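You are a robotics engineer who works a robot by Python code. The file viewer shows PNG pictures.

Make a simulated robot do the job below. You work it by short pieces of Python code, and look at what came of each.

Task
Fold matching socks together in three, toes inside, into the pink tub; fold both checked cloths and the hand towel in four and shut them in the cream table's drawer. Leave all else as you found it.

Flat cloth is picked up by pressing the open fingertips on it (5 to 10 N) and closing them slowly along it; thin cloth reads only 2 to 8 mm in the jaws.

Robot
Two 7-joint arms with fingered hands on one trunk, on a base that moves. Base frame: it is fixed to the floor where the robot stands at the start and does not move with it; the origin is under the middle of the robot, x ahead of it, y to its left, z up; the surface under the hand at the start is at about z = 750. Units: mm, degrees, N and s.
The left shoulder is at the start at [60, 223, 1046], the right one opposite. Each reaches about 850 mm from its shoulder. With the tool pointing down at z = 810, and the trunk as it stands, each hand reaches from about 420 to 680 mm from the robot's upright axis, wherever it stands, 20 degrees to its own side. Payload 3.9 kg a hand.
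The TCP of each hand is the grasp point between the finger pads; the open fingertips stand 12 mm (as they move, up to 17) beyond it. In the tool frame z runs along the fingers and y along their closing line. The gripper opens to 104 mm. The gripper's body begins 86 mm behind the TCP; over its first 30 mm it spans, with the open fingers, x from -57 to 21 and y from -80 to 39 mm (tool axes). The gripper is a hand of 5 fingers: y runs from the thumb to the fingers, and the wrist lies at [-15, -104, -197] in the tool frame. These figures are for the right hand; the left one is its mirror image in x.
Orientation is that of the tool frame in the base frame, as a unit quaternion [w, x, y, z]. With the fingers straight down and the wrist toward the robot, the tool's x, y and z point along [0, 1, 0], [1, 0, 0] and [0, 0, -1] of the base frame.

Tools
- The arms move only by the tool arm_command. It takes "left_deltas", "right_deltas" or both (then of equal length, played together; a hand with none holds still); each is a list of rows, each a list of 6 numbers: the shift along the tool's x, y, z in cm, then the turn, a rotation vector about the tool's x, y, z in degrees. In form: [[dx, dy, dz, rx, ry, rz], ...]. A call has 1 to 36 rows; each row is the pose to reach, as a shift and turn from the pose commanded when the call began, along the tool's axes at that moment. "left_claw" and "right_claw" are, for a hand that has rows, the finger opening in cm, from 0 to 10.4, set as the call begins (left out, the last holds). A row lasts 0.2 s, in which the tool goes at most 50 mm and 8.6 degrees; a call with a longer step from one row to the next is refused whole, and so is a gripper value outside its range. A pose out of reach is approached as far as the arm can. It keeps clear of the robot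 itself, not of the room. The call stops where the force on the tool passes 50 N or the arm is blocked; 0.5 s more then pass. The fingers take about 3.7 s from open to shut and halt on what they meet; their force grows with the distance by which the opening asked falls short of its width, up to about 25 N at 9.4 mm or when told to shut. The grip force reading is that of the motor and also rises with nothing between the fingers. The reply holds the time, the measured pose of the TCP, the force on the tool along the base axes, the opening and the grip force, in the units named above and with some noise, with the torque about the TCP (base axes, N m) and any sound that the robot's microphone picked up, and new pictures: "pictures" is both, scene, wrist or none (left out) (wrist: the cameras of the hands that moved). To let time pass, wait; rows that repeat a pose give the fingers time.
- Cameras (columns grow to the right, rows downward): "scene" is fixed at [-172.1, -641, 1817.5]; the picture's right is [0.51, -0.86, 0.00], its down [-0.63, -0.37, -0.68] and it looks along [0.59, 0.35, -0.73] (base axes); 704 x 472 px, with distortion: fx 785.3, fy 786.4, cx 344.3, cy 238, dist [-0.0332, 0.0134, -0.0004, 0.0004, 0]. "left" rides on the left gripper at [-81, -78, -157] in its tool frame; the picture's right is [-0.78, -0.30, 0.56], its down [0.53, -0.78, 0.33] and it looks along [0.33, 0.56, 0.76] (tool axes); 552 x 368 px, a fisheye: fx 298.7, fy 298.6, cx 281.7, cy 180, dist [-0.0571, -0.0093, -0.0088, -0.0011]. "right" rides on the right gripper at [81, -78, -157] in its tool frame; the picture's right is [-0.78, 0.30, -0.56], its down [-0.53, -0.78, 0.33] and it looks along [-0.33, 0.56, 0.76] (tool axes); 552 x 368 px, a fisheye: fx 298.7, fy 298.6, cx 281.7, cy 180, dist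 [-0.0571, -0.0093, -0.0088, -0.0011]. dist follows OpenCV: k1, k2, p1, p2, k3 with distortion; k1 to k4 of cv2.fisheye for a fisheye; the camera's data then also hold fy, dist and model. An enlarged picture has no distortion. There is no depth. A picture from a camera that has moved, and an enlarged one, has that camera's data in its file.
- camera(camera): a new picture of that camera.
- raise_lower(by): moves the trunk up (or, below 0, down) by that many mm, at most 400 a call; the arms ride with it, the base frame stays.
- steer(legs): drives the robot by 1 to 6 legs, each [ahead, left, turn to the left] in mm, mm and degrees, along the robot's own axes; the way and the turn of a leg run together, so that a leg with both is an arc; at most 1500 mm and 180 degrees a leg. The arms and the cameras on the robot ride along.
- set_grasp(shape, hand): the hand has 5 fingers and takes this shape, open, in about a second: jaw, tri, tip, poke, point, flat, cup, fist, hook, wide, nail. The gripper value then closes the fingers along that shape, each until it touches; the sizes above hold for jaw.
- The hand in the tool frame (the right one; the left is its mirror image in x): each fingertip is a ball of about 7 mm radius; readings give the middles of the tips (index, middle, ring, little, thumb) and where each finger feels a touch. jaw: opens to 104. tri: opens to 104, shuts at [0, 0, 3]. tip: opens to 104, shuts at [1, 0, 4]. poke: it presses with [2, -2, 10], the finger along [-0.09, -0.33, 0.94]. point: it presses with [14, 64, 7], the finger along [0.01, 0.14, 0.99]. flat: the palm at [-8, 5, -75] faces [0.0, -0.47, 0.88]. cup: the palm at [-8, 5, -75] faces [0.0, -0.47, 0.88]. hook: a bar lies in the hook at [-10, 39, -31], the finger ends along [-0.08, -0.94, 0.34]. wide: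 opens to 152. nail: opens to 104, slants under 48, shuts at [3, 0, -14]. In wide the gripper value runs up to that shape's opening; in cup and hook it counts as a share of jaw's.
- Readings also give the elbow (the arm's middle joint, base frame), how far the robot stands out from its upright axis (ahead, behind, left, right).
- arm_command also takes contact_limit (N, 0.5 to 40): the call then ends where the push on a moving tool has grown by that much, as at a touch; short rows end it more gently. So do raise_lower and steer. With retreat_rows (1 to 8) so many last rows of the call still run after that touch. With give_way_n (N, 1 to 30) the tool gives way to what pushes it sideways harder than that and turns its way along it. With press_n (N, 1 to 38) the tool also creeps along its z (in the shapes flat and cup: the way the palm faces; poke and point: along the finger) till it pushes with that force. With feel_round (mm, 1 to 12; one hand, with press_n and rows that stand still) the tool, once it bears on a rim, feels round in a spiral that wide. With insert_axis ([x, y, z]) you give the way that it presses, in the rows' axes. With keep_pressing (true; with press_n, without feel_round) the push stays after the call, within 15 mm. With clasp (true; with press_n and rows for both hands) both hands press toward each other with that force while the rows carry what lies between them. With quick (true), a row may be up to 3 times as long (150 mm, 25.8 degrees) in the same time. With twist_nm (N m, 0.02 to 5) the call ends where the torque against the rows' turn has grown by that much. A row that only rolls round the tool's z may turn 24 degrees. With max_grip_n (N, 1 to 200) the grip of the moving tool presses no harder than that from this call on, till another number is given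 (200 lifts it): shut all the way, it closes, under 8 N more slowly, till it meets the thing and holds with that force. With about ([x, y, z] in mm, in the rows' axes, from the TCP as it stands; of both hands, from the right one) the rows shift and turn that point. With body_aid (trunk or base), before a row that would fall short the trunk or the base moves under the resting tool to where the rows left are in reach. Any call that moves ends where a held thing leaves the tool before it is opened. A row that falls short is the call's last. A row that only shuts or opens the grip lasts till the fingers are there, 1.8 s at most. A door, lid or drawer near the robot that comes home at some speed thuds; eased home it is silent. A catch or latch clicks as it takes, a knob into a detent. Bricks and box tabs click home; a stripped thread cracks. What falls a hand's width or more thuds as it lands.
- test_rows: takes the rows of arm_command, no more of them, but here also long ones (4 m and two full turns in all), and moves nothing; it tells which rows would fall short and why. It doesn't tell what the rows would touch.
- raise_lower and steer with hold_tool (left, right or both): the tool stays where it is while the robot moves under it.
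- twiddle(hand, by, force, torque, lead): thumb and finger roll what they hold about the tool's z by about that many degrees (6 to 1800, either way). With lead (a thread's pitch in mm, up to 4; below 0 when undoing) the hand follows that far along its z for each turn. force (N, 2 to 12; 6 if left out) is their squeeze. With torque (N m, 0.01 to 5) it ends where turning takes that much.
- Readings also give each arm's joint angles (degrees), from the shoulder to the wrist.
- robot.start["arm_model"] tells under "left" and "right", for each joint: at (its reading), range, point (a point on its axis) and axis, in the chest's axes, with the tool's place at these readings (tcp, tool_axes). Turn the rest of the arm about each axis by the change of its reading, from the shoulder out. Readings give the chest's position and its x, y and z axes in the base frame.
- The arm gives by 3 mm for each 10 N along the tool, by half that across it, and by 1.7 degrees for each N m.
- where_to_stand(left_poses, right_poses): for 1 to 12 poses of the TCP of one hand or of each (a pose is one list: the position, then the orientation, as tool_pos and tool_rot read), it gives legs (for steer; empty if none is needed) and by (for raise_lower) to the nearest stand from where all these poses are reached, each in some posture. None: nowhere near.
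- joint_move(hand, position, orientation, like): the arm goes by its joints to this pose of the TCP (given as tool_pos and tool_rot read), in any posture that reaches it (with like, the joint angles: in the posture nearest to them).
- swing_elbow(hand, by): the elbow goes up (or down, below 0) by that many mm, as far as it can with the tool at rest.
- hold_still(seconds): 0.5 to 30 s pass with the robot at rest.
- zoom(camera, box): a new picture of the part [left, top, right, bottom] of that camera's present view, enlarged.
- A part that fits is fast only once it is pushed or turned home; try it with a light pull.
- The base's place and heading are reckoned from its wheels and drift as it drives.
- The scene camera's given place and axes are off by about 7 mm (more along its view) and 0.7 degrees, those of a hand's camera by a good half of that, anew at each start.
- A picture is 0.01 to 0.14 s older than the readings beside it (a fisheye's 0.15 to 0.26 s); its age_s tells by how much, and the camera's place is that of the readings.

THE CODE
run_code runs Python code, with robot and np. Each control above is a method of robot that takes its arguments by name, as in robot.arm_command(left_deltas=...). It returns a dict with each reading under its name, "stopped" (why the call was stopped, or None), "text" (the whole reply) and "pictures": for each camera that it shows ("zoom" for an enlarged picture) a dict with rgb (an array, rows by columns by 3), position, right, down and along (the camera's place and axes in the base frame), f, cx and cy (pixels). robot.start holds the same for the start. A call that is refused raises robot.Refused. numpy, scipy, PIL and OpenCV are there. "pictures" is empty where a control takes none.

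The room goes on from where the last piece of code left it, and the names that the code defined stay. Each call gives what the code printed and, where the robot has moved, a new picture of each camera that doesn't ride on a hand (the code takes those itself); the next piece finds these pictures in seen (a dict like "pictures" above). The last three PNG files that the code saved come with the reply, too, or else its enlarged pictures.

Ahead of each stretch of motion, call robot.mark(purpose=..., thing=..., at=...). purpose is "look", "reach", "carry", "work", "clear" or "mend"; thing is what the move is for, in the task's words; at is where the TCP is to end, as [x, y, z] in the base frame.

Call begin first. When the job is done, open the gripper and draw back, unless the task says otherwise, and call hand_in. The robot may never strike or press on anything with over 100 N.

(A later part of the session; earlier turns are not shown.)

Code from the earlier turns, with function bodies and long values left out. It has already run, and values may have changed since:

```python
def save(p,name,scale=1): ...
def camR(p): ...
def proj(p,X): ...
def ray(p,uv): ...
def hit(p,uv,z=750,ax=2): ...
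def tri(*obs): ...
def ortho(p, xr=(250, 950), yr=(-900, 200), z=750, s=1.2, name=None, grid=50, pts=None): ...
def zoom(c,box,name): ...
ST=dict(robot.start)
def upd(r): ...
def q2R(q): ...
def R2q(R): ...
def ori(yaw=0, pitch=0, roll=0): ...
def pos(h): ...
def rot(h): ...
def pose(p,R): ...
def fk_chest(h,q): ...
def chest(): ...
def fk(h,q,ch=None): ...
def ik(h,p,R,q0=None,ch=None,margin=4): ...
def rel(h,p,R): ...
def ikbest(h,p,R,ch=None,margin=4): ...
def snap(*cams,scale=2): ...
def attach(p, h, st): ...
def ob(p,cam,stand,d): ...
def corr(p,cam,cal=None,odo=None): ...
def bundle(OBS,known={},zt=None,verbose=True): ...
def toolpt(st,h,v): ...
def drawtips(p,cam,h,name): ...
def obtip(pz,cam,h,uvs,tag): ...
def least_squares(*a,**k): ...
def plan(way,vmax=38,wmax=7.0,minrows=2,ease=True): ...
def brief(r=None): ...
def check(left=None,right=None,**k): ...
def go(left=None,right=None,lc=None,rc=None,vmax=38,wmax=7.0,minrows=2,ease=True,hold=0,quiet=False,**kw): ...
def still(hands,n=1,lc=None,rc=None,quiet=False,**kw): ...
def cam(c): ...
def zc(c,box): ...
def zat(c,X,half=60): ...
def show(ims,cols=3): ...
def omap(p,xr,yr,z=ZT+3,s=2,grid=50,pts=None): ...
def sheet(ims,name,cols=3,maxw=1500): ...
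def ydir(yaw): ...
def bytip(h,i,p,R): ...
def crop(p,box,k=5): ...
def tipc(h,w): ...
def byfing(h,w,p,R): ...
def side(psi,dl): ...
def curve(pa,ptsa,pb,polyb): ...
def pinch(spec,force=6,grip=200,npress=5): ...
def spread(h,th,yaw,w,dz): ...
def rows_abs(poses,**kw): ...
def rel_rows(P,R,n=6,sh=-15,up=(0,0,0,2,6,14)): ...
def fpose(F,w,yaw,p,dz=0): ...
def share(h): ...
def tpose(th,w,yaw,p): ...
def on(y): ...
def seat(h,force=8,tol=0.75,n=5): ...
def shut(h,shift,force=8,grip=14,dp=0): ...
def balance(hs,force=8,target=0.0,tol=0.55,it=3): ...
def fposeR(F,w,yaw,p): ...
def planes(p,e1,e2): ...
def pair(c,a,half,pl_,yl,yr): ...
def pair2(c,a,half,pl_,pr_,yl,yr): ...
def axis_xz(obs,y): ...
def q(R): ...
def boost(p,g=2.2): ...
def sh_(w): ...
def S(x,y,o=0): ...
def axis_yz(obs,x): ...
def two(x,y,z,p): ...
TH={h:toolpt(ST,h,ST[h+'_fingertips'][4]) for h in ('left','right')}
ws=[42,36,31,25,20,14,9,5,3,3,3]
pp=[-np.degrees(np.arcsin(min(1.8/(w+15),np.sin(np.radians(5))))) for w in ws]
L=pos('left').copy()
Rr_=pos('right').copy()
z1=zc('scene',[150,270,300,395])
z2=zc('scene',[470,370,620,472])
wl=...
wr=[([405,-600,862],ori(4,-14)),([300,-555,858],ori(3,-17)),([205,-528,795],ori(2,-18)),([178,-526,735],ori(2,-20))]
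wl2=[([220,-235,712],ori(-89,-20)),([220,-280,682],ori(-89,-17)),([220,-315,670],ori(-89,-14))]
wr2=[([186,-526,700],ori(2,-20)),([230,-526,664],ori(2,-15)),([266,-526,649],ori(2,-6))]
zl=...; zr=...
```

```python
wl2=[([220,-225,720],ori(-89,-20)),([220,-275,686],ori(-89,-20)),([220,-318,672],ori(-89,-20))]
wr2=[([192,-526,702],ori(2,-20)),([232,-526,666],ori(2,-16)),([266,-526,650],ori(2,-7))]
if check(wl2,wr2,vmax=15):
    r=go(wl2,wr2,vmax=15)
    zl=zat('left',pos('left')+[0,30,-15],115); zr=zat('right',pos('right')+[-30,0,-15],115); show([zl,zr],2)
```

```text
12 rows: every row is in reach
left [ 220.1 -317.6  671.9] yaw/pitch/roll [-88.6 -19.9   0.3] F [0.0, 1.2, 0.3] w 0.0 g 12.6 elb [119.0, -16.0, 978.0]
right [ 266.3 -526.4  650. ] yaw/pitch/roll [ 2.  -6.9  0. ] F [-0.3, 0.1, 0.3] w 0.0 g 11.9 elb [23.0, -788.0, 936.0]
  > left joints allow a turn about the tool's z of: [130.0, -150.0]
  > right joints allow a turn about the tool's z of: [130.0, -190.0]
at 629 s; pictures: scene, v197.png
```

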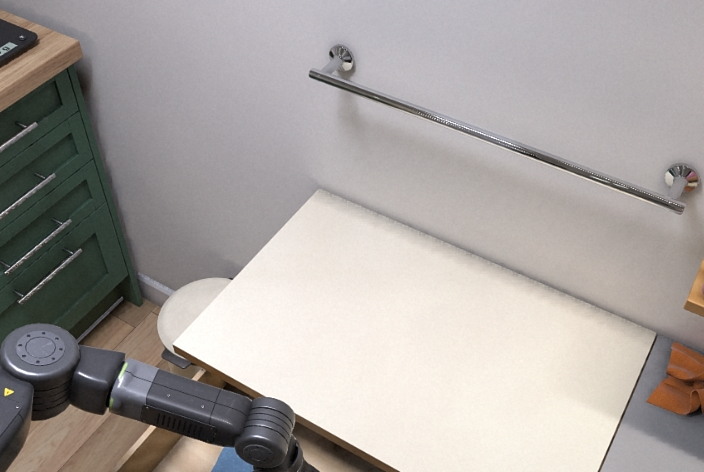

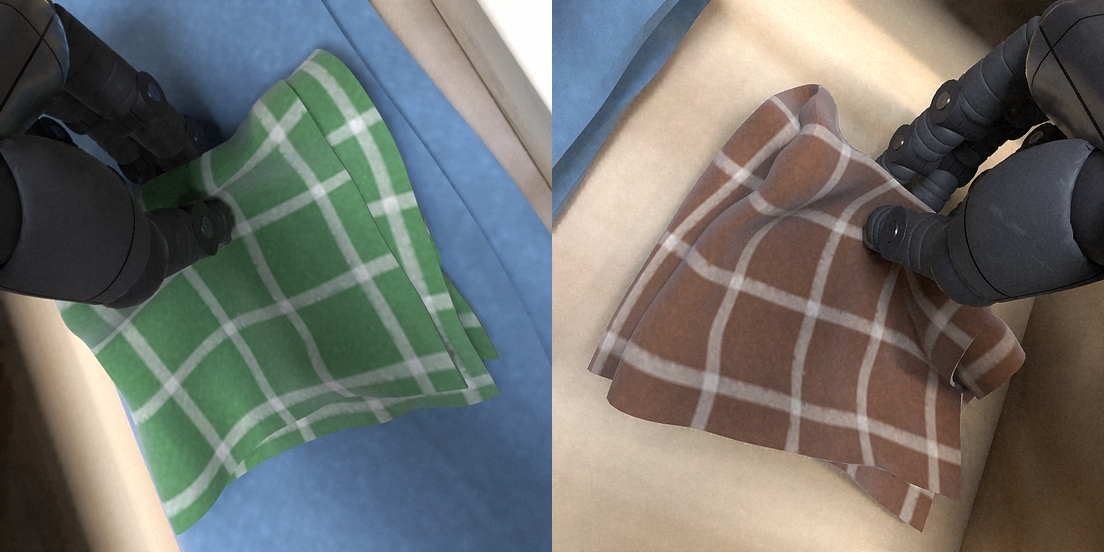

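```python
robot.mark(purpose='clear',thing='both checked cloths, folded',at=[262,-526,760])
L=pos('left').copy(); Rr_=pos('right').copy()
sl=[(3,0,-19),(6,0,-17),(9,0,-15),(12,0,-13),(15,1,-11),(18,4,-10),(20,12,-9),(20,28,-8),(16,50,-6),(8,75,-4)]
sr=[(2,0,-6),(5,0,-4),(7,0,-1),(9,1,2),(11,3,4),(12,7,6),(12,15,7),(10,30,7),(6,52,7),(0,78,6)]
PL=[(L+[0,-d,dz],ori(-89,p)) for d,dz,p in sl]; PR=[(Rr_+[d,0,dz],ori(2,p)) for d,dz,p in sr]
t=robot.test_rows(left_deltas=[rel('left',*q_) for q_ in PL],right_deltas=[rel('right',*q_) for q_ in PR]); print(t['text'][:200])
if 'fall short' not in t['text']:
    r=rows_abs({'left':PL,'right':PR},left_claw=4.0,right_claw=4.0)
    zl=zat('left',[222,-295,650],120); zr=zat('right',[240,-528,632],115)
    show([zl,zr,np.array(omap(zl,(120,330),(-400,-190),z=652,s=2.6,grid=20)),np.array(omap(zr,(130,340),(-635,-425),z=634,s=2.6,grid=20))],2)
```

```text
every row is in reach
left fingertips at the last pose, as now bent (base frame): [[214.0, -331.0, 741.0], [231.0, -330.0, 742.0], [248.0, -326.0, 746.0], [263.0, -328.0, 759.0], [220.0, -314.0, 744.0
left [ 220.3 -326.3  746.7] yaw/pitch/roll [-89.5  -4.4  -0.2] F [0.1, 0.9, 0.5] w 39.4 g 0.0 elb [101.0, 34.0, 989.0]
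right [ 266.6 -525.8  728.1] yaw/pitch/roll [1.9 6.  0.1] F [0.3, 0.1, 0.4] w 40.3 g 0.1 elb [4.0, -812.0, 954.0]
  > left joints allow a turn about the tool's z of: [150.0, -180.0]
  > right joints allow a turn about the tool's z of: [110.0, -220.0]
at 632 s; pictures: scene, v198.png
```

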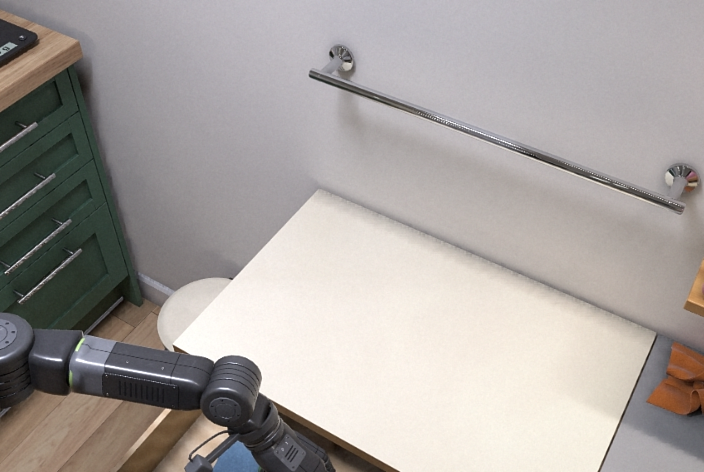

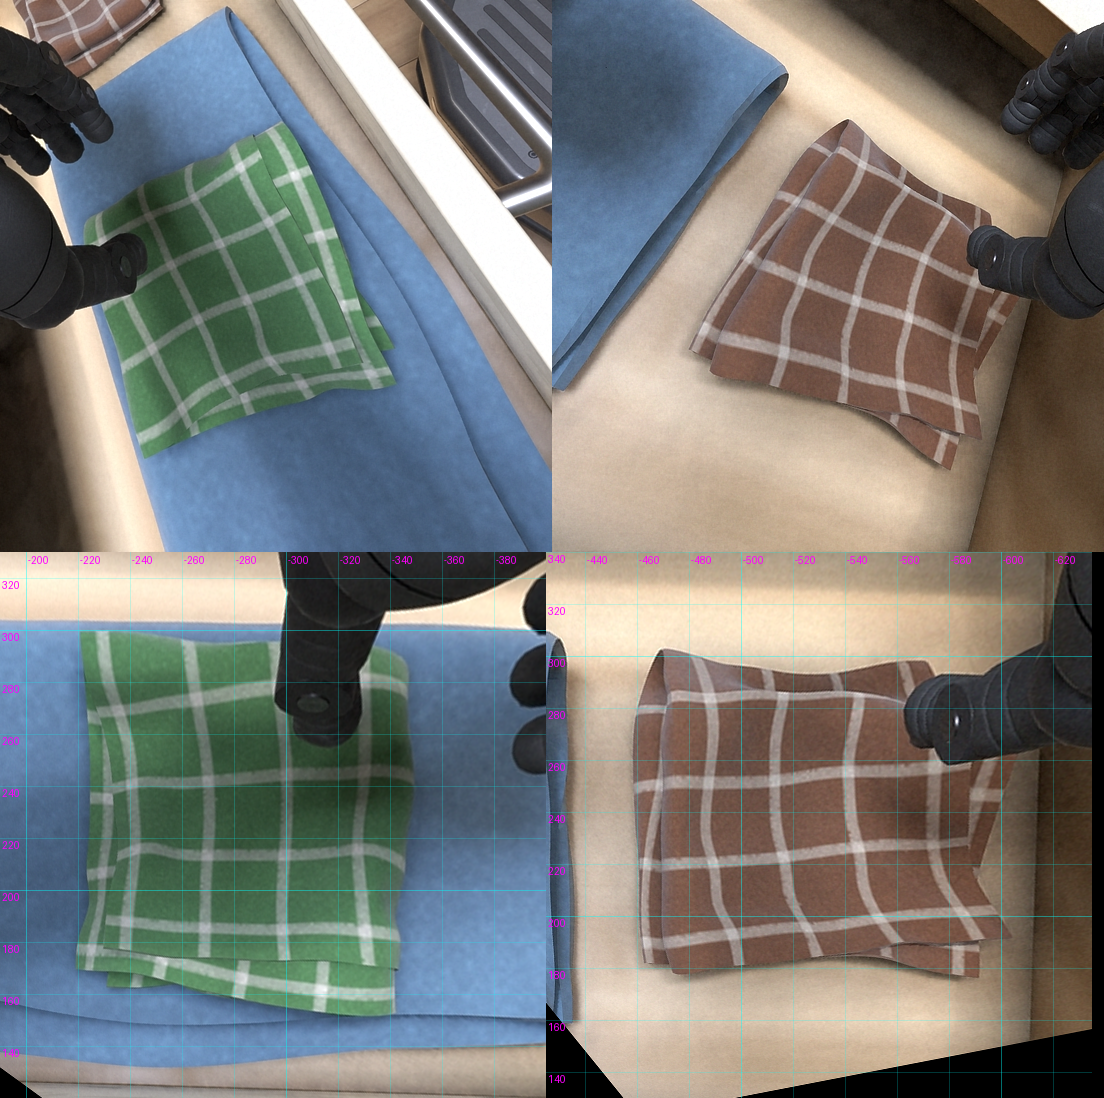

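```python
print(pos('left'),pos('right'))
print(ST.keys() if hasattr(ST,'keys') else ST)
```

```text
[ 220.3 -326.3  746.7] [ 266.6 -525.8  728.1]
dict_keys(['stopped', 'text', 'time_s', 'left_tool_pos', 'left_tool_rot', 'left_wrist_force', 'left_torque', 'left_grip_width', 'left_grip_force', 'left_shape', 'left_fingertips', 'left_joint angles', 'left_elbow', 'right_tool_pos', 'right_tool_rot', 'right_wrist_force', 'right_torque', 'right_grip_width', 'right_grip_force', 'right_shape', 'right_fingertips', 'right_joint angles', 'right_elbow', 'trunk travel left (down, up)', 'robot x, y, heading', 'stands out', 'chest position', 'chest axes', 'pictures', 'arm_model', "left joints allow a turn about the tool's z of", "right joints allow a turn about the tool's z of", 'left_mean force', 'right_mean force', 'right_touch', 'stopped in row 11 (right hand)', 'left_touch', 'left hand out of reach, approached as far as the arm can', 'stopped in row 6 (left hand)'])
at 632 s; pictures: none, as the robot has not moved
```

```python
p=cam('scene'); 
z=zat('scene',[200,-360,660],130)
pl=cam('left'); pr=cam('right')
show([boost(pl),boost(pr)],2)
print(ST['robot x, y, heading'],ST['stands out'],ST['left_joint angles'],ST['right_joint angles'])
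```

```text
[-245.9, -339.2, -0.6] [570.0, 420.0, 440.0, 540.0] [88.3, 31.3, -91.6, 97.7, 93.7, -54.0, -27.2] [73.9, 52.4, -85.1, 118.9, 26.9, -68.3, 75.2]
at 632 s; pictures: v199.png
```

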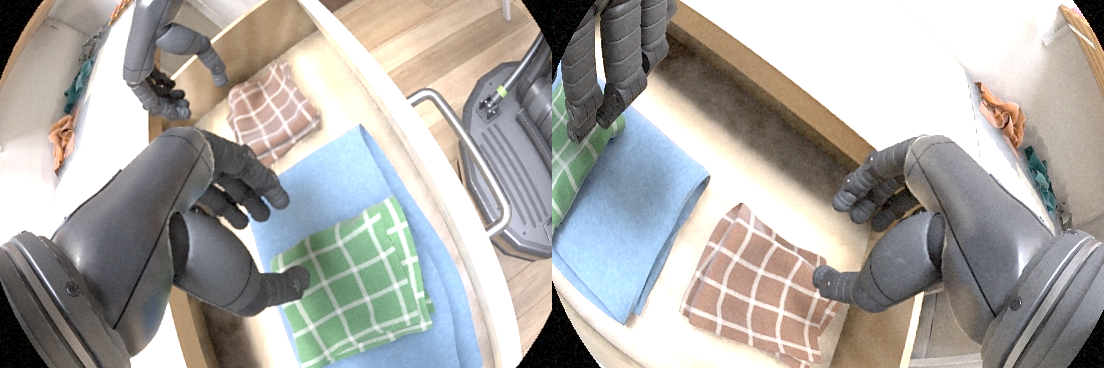

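```python
wr=[((260,-520,800),ori(3,14)),((190,-430,860),ori(8,62)),((50,-370,803),ori(6,84)),((26,-350,705),ori(2,80)),((27,-336,657),ori(-1.4,76))]
wl=[((220,-315,820),ori(-85,0)),((222,-200,890),ori(-60,10)),((225,-90,900),ori(-35,18)),((225,-50,900),ori(-22,22)),((225,-40,900),ori(-20,23))]
check(wl,wr)
check(None,wr+[((68,-337,657),ori(-1.4,76)),((356.5,-345,659),ori(-1.4,76))])
```

```text
20 rows: every row is in reach
28 rows: every row is in reach
at 632 s; pictures: scene
```

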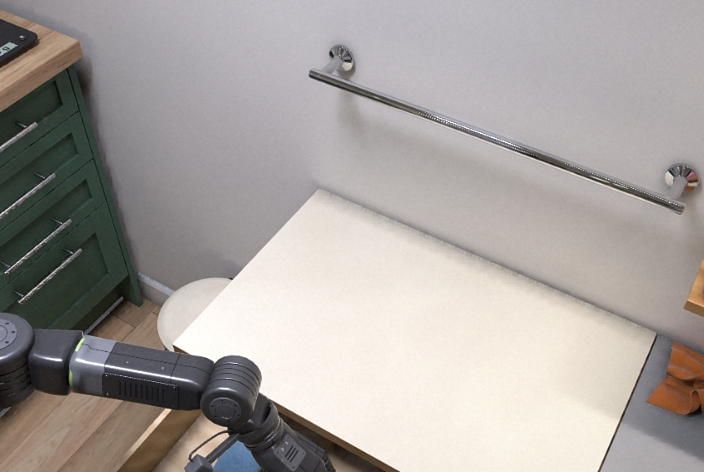

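```python
robot.mark(purpose="reach",thing="drawer handle",at=[27,-336,657])
r=go(wl,wr,rc=5.0,vmax=38,pictures='wrist')
pr=cam('right'); pl=cam('left')
show([boost(pl),boost(pr)],2)
print(ST['right_joint angles'],ST['right_fingertips'])
for y in (-269,-338,-408):
    print(proj(corr(pr,'right'),np.array([63,y,660.5])),proj(corr(pl,'left'),np.array([63,y,660.5])))
```

```text
left [224.1 -39.4 899.5] yaw/pitch/roll [-19.8  23.    0. ] F [0.0, 0.8, 1.0] w 39.4 g 0.1 elb [-178.0, 211.0, 1049.0]
right [  28.1 -335.6  657.2] yaw/pitch/roll [-1.3 76.  -0.4] F [-0.5, 0.2, 0.1] w 49.0 g 0.1 elb [-185.0, -623.0, 725.0]
  > left joints allow a turn about the tool's z of: [0.0, -120.0]
  > right joints allow a turn about the tool's z of: [50.0, -220.0]
[10.6, 14.0, -91.5, 84.3, -110.5, -99.7, 107.4] [[6.0, 32.8, 3.3], [-11.0, 32.4, 4.2], [-28.1, 31.9, -0.1], [-43.4, 34.6, -12.1], [-0.3, -32.6, 3.7]]
[202.64212666 191.75995923] [582.39377276 250.21293185]
[275.48560437 237.50364437] [594.42709768 207.91503926]
[334.2506884  271.54835661] [599.52323891 171.88520559]
at 638 s; pictures: scene, v200.png
```

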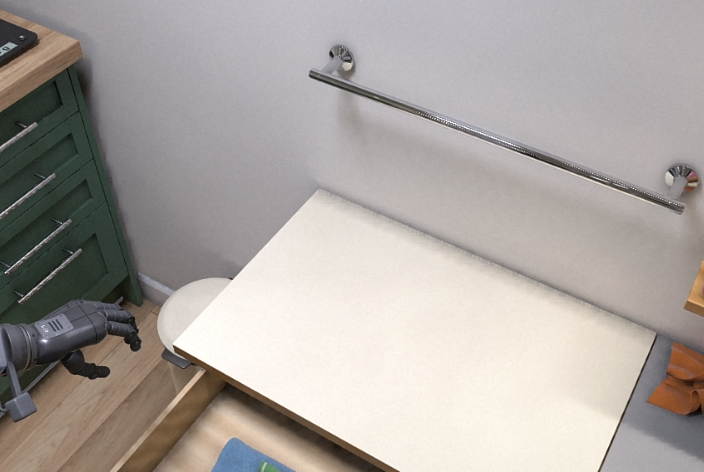

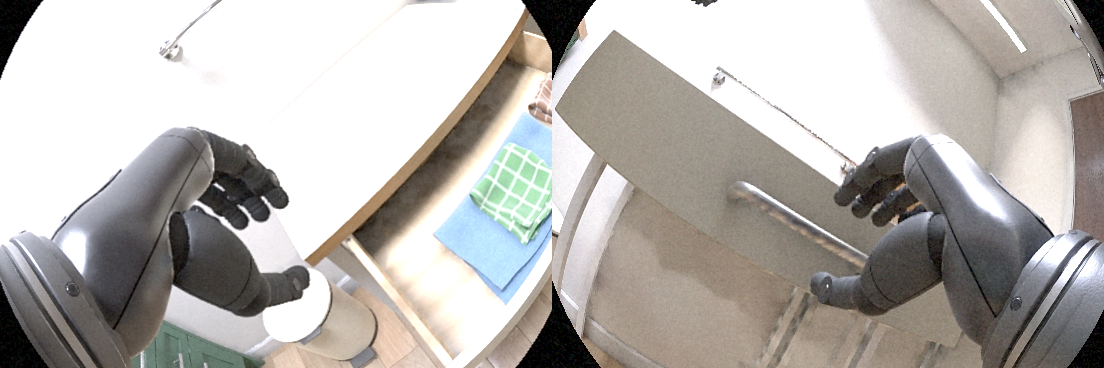

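```python
robot.mark(purpose="reach",thing="drawer handle",at=[68,-337,659])
R=ori(-1.4,76)
r=go(None,[((68,-337,659),R)],rc=3.0,vmax=14,contact_limit=12)
if not r['stopped']:
    r=still(['right'],1,rc=0,max_grip_n=25)
    print(r['right_touch'] if 'right_touch' in r else None, r['right_fingertips'])
pr=cam('right'); show([boost(pr)],1)
```

```text
left [224.  -39.3 899.5] yaw/pitch/roll [-19.7  23.1   0.1] F [0.2, 0.6, 1.0] w 39.4 g 0.0 elb [-178.0, 211.0, 1049.0]
right [  68.  -337.   658.5] yaw/pitch/roll [-0.4 76.  -0.8] F [-0.5, 0.2, 0.3] w 28.8 g 0.0 elb [-165.0, -626.0, 727.0]
  > right joints allow a turn about the tool's z of: [80.0, -190.0]
left [224.5 -39.4 899.3] yaw/pitch/roll [-19.8  23.    0. ] F [0.2, 0.9, 1.1] w 39.4 g 0.1 elb [-178.0, 211.0, 1049.0]
right [  69.8 -337.4  658.3] yaw/pitch/roll [ 0.3 75.9 -1.6] F [3.3, -0.4, 0.5] w 5.8 g 25.1 elb [-164.0, -626.0, 727.0]
  > left_mean force: [0.13, 0.76, 0.98]
  > right_mean force: [0.41, -0.03, 1.04]
  > right joints allow a turn about the tool's z of: [80.0, -190.0]
[[9.9, 6.8, 2.9], [-10.7, 7.8, 2.6], [-27.7, 6.6, 0.1], None, [0.9, -4.1, 1.2]] [[9.6, 9.7, 4.2], [-11.4, 10.7, 4.5], [-28.3, 11.8, 0.6], [-43.9, 6.8, -11.7], [0.3, -8.8, 2.4]]
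at 642 s; pictures: scene, v201.png
```

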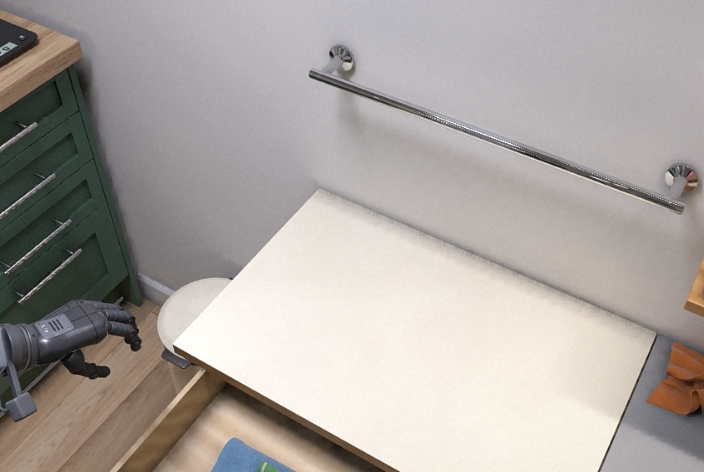

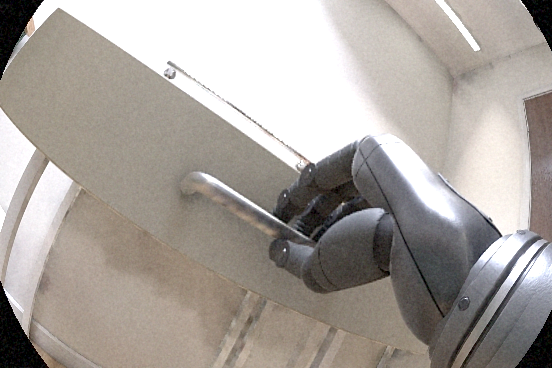

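```python
robot.mark(purpose="work",thing="cream table's drawer",at=[356,-345,659])
R=ori(-1.0,76)
r=go(None,[((315,-344,658.5),R)],vmax=15)
print(r['right_fingertips'], r.get('right_touch'))
print([l for l in r['text'].split('\n') if 'sound' in l.lower() or 'heard' in l.lower()])
pr=cam('right'); pl=cam('left'); show([boost(pl),boost(pr)],2)
```

```text
left [223.4 -39.8 899.7] yaw/pitch/roll [-19.8  23.1   0.1] F [0.3, 0.5, 1.1] w 39.4 g 0.1 elb [-178.0, 211.0, 1049.0]
right [ 305.5 -342.   656.9] yaw/pitch/roll [-2.7 76.2  2. ] F [-17.5, -0.4, -0.1] w 1.9 g 25.0 elb [-44.0, -581.0, 754.0]
  > right joints allow a turn about the tool's z of: [60.0, -310.0]
[[7.0, -0.8, 1.0], [-9.5, 1.0, 0.7], [-26.6, 7.2, -2.0], [-42.3, 3.0, -11.6], [-1.9, -2.5, 0.0]] [None, None, None, None, [-1.3, -8.8, -24.4]]
[]
at 646 s; pictures: scene, v202.png
```

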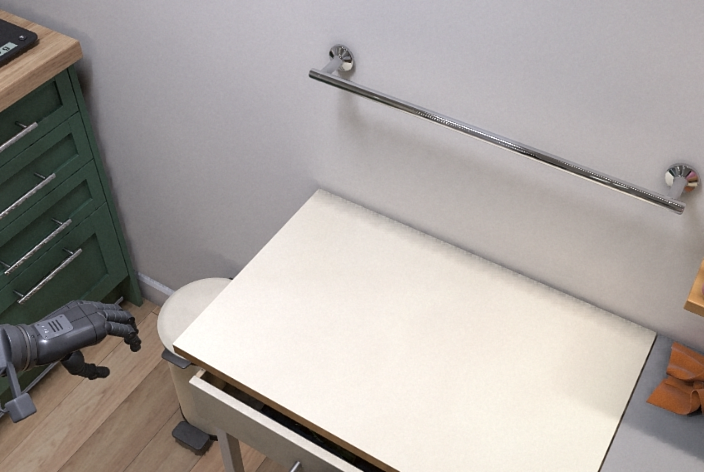

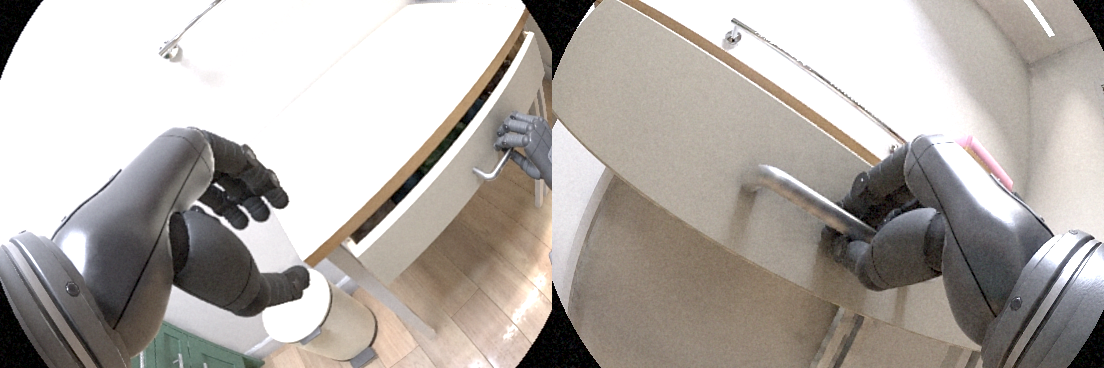

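```python
robot.mark(purpose="work",thing="cream table's drawer",at=[376,-344,657])
d=np.array([1,-0.028,0.0]); d/=np.linalg.norm(d)
s=np.cumsum([3]+[5]*10+[2.2]*18)
Rt=rot('right')
rows=[list(Rt.inv().apply(d*x)/10)+[0,0,0] for x in s]
r=upd(robot.arm_command(right_deltas=rows,contact_limit=10)); brief(r)
print(r['text'][:1500])
pr=cam('right'); pl=cam('left'); show([boost(pl),boost(pr)],2)
```

```text
STOPPED: stopped in row 25 (right hand): the force on the tool changed by as much as was asked; the commanded pose now lies on the row's line, as far along as the tool got
left [224.6 -39.9 899.3] yaw/pitch/roll [-19.8  23.    0. ] F [0.3, 0.6, 1.0] w 39.4 g 0.1 elb [-177.0, 211.0, 1049.0]
right [ 380.2 -344.   655.5] yaw/pitch/roll [-2.7 76.5  2.2] F [-8.0, -1.6, 0.4] w 1.0 g 25.3 elb [2.0, -538.0, 782.0]
  > right joints allow a turn about the tool's z of: [40.0, -260.0]
  > heard: thud
  > stopped in row 25 (right hand): the force on the tool changed by as much as was asked; the commanded pose now lies on the row's line, as far along as the tool got
time_s: 651.5
left_tool_pos: [224.6, -39.9, 899.3]
left_tool_rot: [0.163, 0.802, 0.564, 0.115]
left_wrist_force: [0.3, 0.6, 1.0]
left_torque: [-0.01, 0.12, -0.08]
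left_grip_width: 39.4
left_grip_force: 0.1
left_shape: jaw
left_fingertips: [[-5.9, 26.8, 4.8], [11.1, 26.7, 3.6], [28.0, 27.7, 0.5], [43.1, 28.8, -11.5], [-0.6, -27.7, 2.8]]
left_joint angles: [91.8, 92.7, -83.7, 132.5, 56.6, -34.6, 38.1]
left_elbow: [-177.0, 211.0, 1049.0]
right_tool_pos: [380.2, -344.0, 655.5]
right_tool_rot: [0.438, 0.56, 0.55, 0.438]
right_wrist_force: [-8.0, -1.6, 0.4]
right_torque: [0.03, -0.03, 0.04]
right_grip_width: 1.0
right_grip_force: 25.3
right_shape: jaw
right_fingertips: [[6.7, 0.5, 1.1], [-9.8, 1.5, 1.9], [-26.6, 7.2, -2.0], [-42.3, 3.0, -11.6], [-1.9, -2.1, 0.5]]
right_touch: [-, -, -, [-44.9, 3.8, -23.9], [-0.4, -7.9, -24.5]]
right_joint angles: [44.9, -1.3, -81.5, 39.9, -88.5, -76.2, 138.1]
right_elbow: [2.0, -538.0, 782.0]
right joints allow a turn about the tool's z of: [40.0, -260.0]
trunk travel left (down, up): [-172.0, 219.0]
robot x, y, heading: [-245.5, -339.2, -0.6]
stands out: [640.0, 420.0, 620.0, 280.0]
chest position: [-225.8, -338.2, 1054.1]
chest axes: [[0.9853, -0.0088, -0.1704], [0.0086, 1.0, -0.0017], [0.1704, 0.0002, 0.9854]]
heard: thud
stopped in row 25 (right hand): the force on the tool changed by as much as was asked; the commanded pose now lies on the row's line, as far along as the tool got
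at 651 s; pictures: scene, v203.png
```

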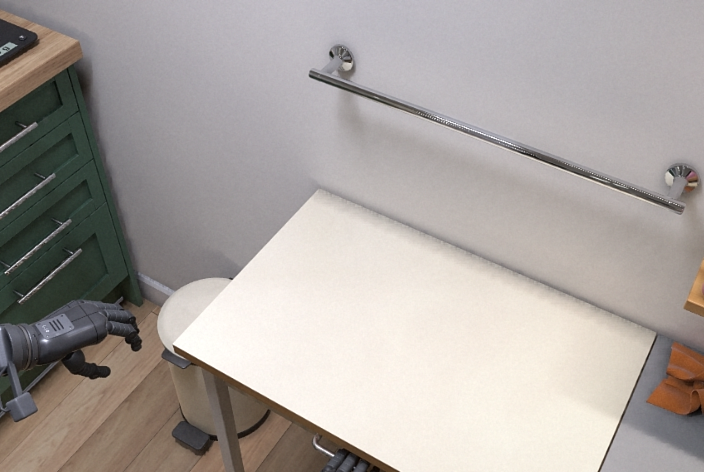

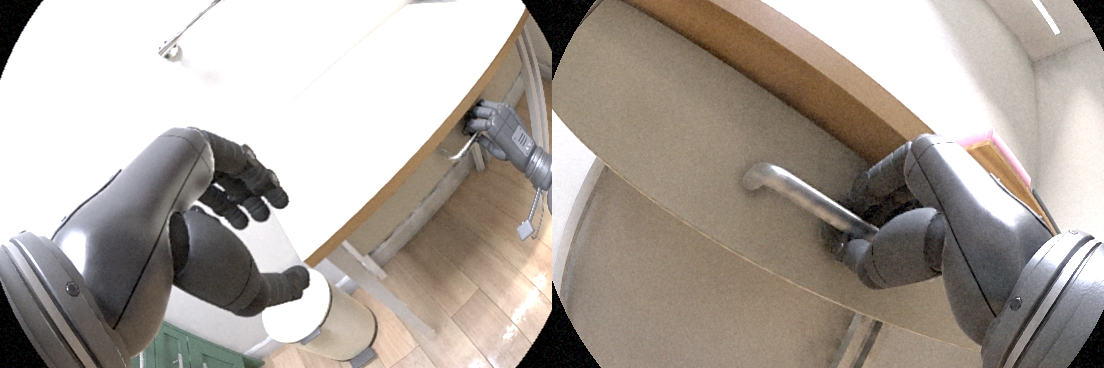

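```python
robot.mark(purpose="clear",thing="cream table's drawer",at=[230,-400,720])
R=rot('right'); p0=pos('right')
poses=[(p0+np.array([-min(2.0*(i+1),10),0,min(0.5*(i+1),2.5)]),R) for i in range(7)]
r=rows_abs({'right':poses},right_claw=3.4)
print(r['right_grip_width'],r['right_fingertips'],r.get('right_touch'))
if r['right_grip_width']>26 and not r['stopped']:
    r=go(None,[((325,-343,659),R),((270,-370,675),ori(0,75)),((230,-400,720),ori(4,70))],vmax=22)
pr=cam('right'); pl=cam('left'); show([boost(pl),boost(pr)],2)
```

```text
left [224.5 -39.7 899.1] yaw/pitch/roll [-19.8  23.    0. ] F [0.3, 0.5, 1.0] w 39.4 g 0.0 elb [-178.0, 211.0, 1049.0]
right [ 371.1 -342.1  659.2] yaw/pitch/roll [-3.2 76.5  2.7] F [-5.0, 0.3, 0.0] w 35.8 g 0.0 elb [-2.0, -548.0, 779.0]
  > left_mean force: [0.2, 0.67, 0.96]
  > right_mean force: [-6.04, 0.41, -1.26]
  > right joints allow a turn about the tool's z of: [50.0, -270.0]
35.8 [[6.3, 26.6, 4.0], [-10.3, 25.8, 5.8], [-26.2, 25.0, -0.4], [-42.7, 26.2, -11.1], [1.1, -26.5, 2.6]] [[9.3, 27.6, 11.5], None, None, None, None]
left [224.3 -39.7 899.2] yaw/pitch/roll [-19.8  23.    0. ] F [0.2, 0.7, 1.0] w 39.4 g 0.0 elb [-178.0, 211.0, 1049.0]
right [ 231.4 -400.8  720.1] yaw/pitch/roll [ 3.8 69.8 -0.4] F [-0.2, 0.2, 0.2] w 34.6 g 0.0 elb [-76.0, -708.0, 776.0]
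  > right joints allow a turn about the tool's z of: [130.0, -280.0]
at 657 s; pictures: scene, v204.png
```

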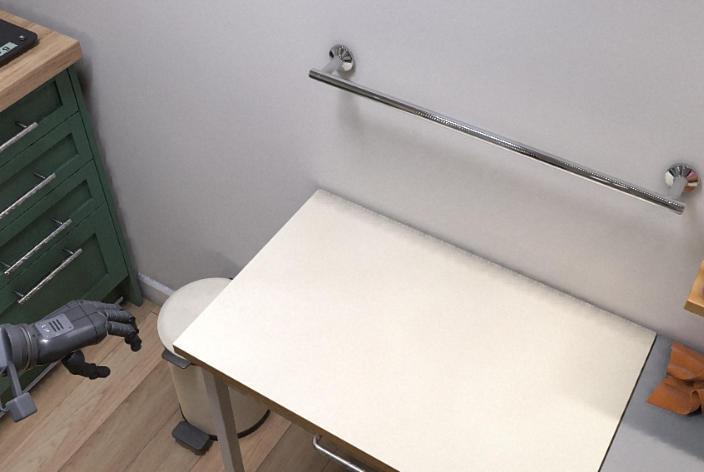

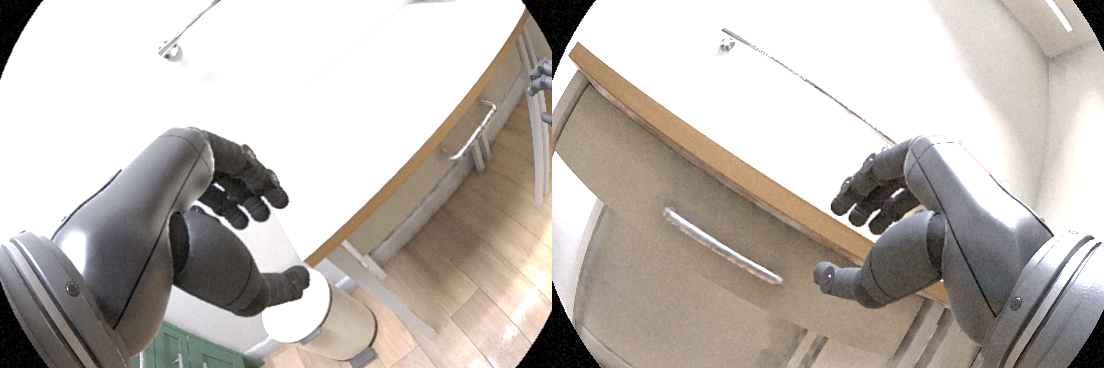

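```python
s0=robot.start['pictures']['scene']['rgb']; s1=cam('scene')['rgb']
from PIL import Image
import cv2
a=cv2.resize(s0[400:472,270:400],None,fx=5,fy=5,interpolation=cv2.INTER_CUBIC); b=cv2.resize(s1[400:472,270:400],None,fx=5,fy=5,interpolation=cv2.INTER_CUBIC)
Image.fromarray(np.hstack([a,b])).save('cmp1.png')
Image.fromarray(np.hstack([s0,s1])).save('cmp2.png')
for y in (-277,-416):
    print(proj(corr(pr,'right'),np.array([351.5,y,660.5])),proj(corr(pl,'left'),np.array([351.5,y,660.5])))
z1=zat('right',[388,-346,670],150); z2=zat('left',[370,-346,670],70)
show([boost(z1),boost(z2)],2)
```

```text
[120.81234185 216.03037275] [457.34601039 160.56451629]
[233.4609707  282.97794375] [495.0764065 107.769638 ]
at 657 s; pictures: cmp1.png, cmp2.png, v205.png
```

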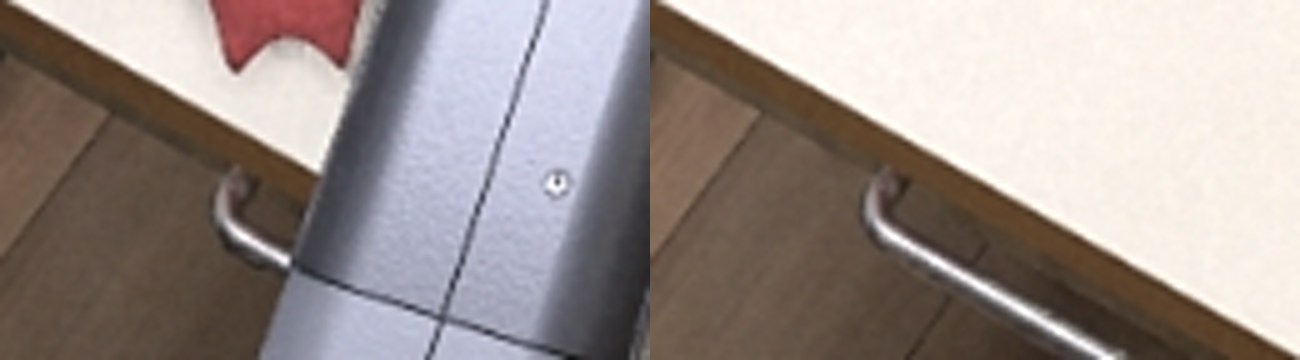

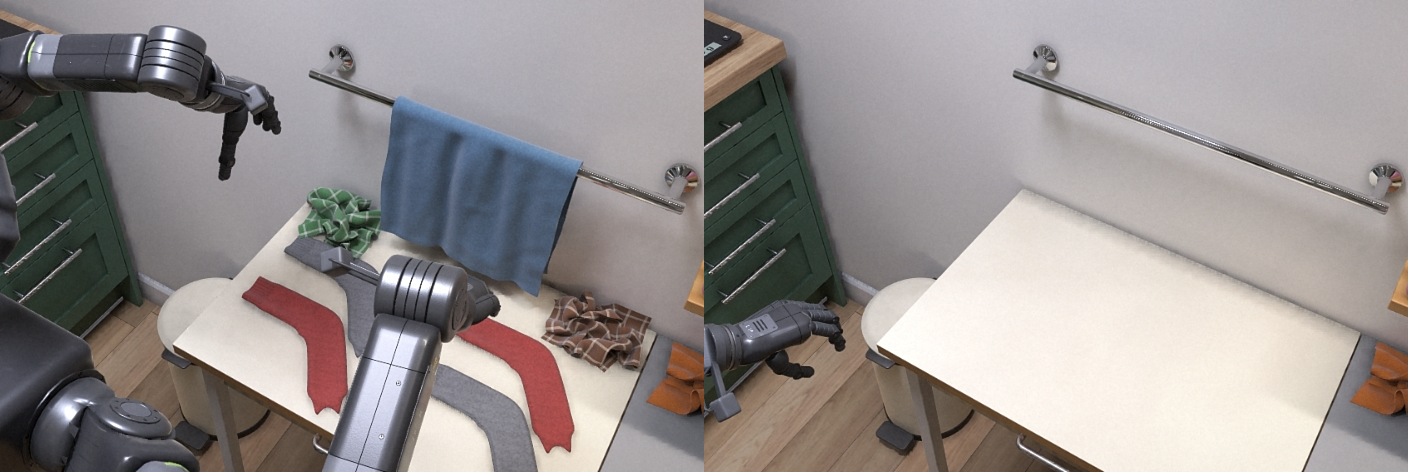

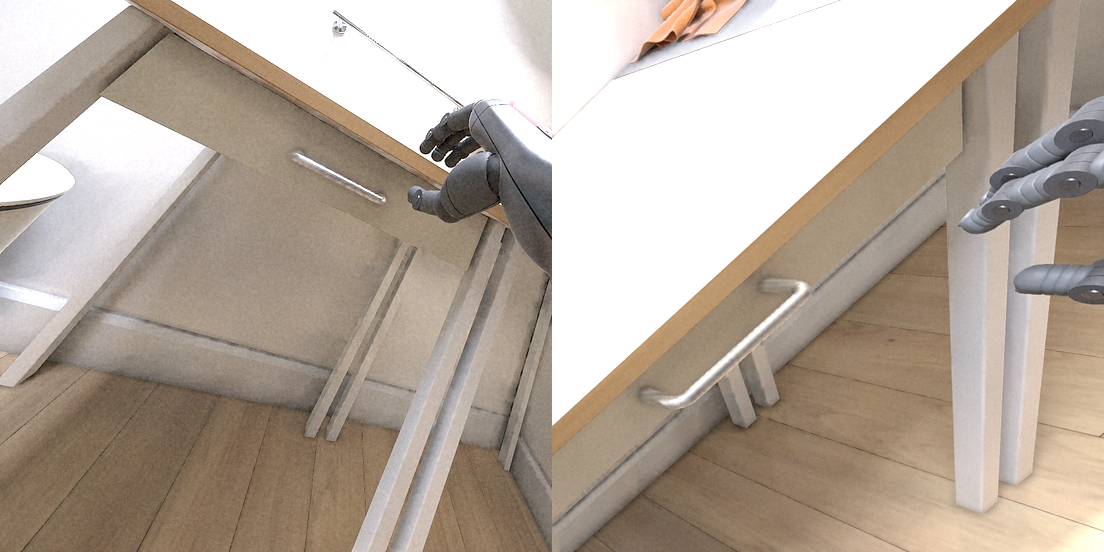

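Request:
hand_in()

```text
Handed in.
```

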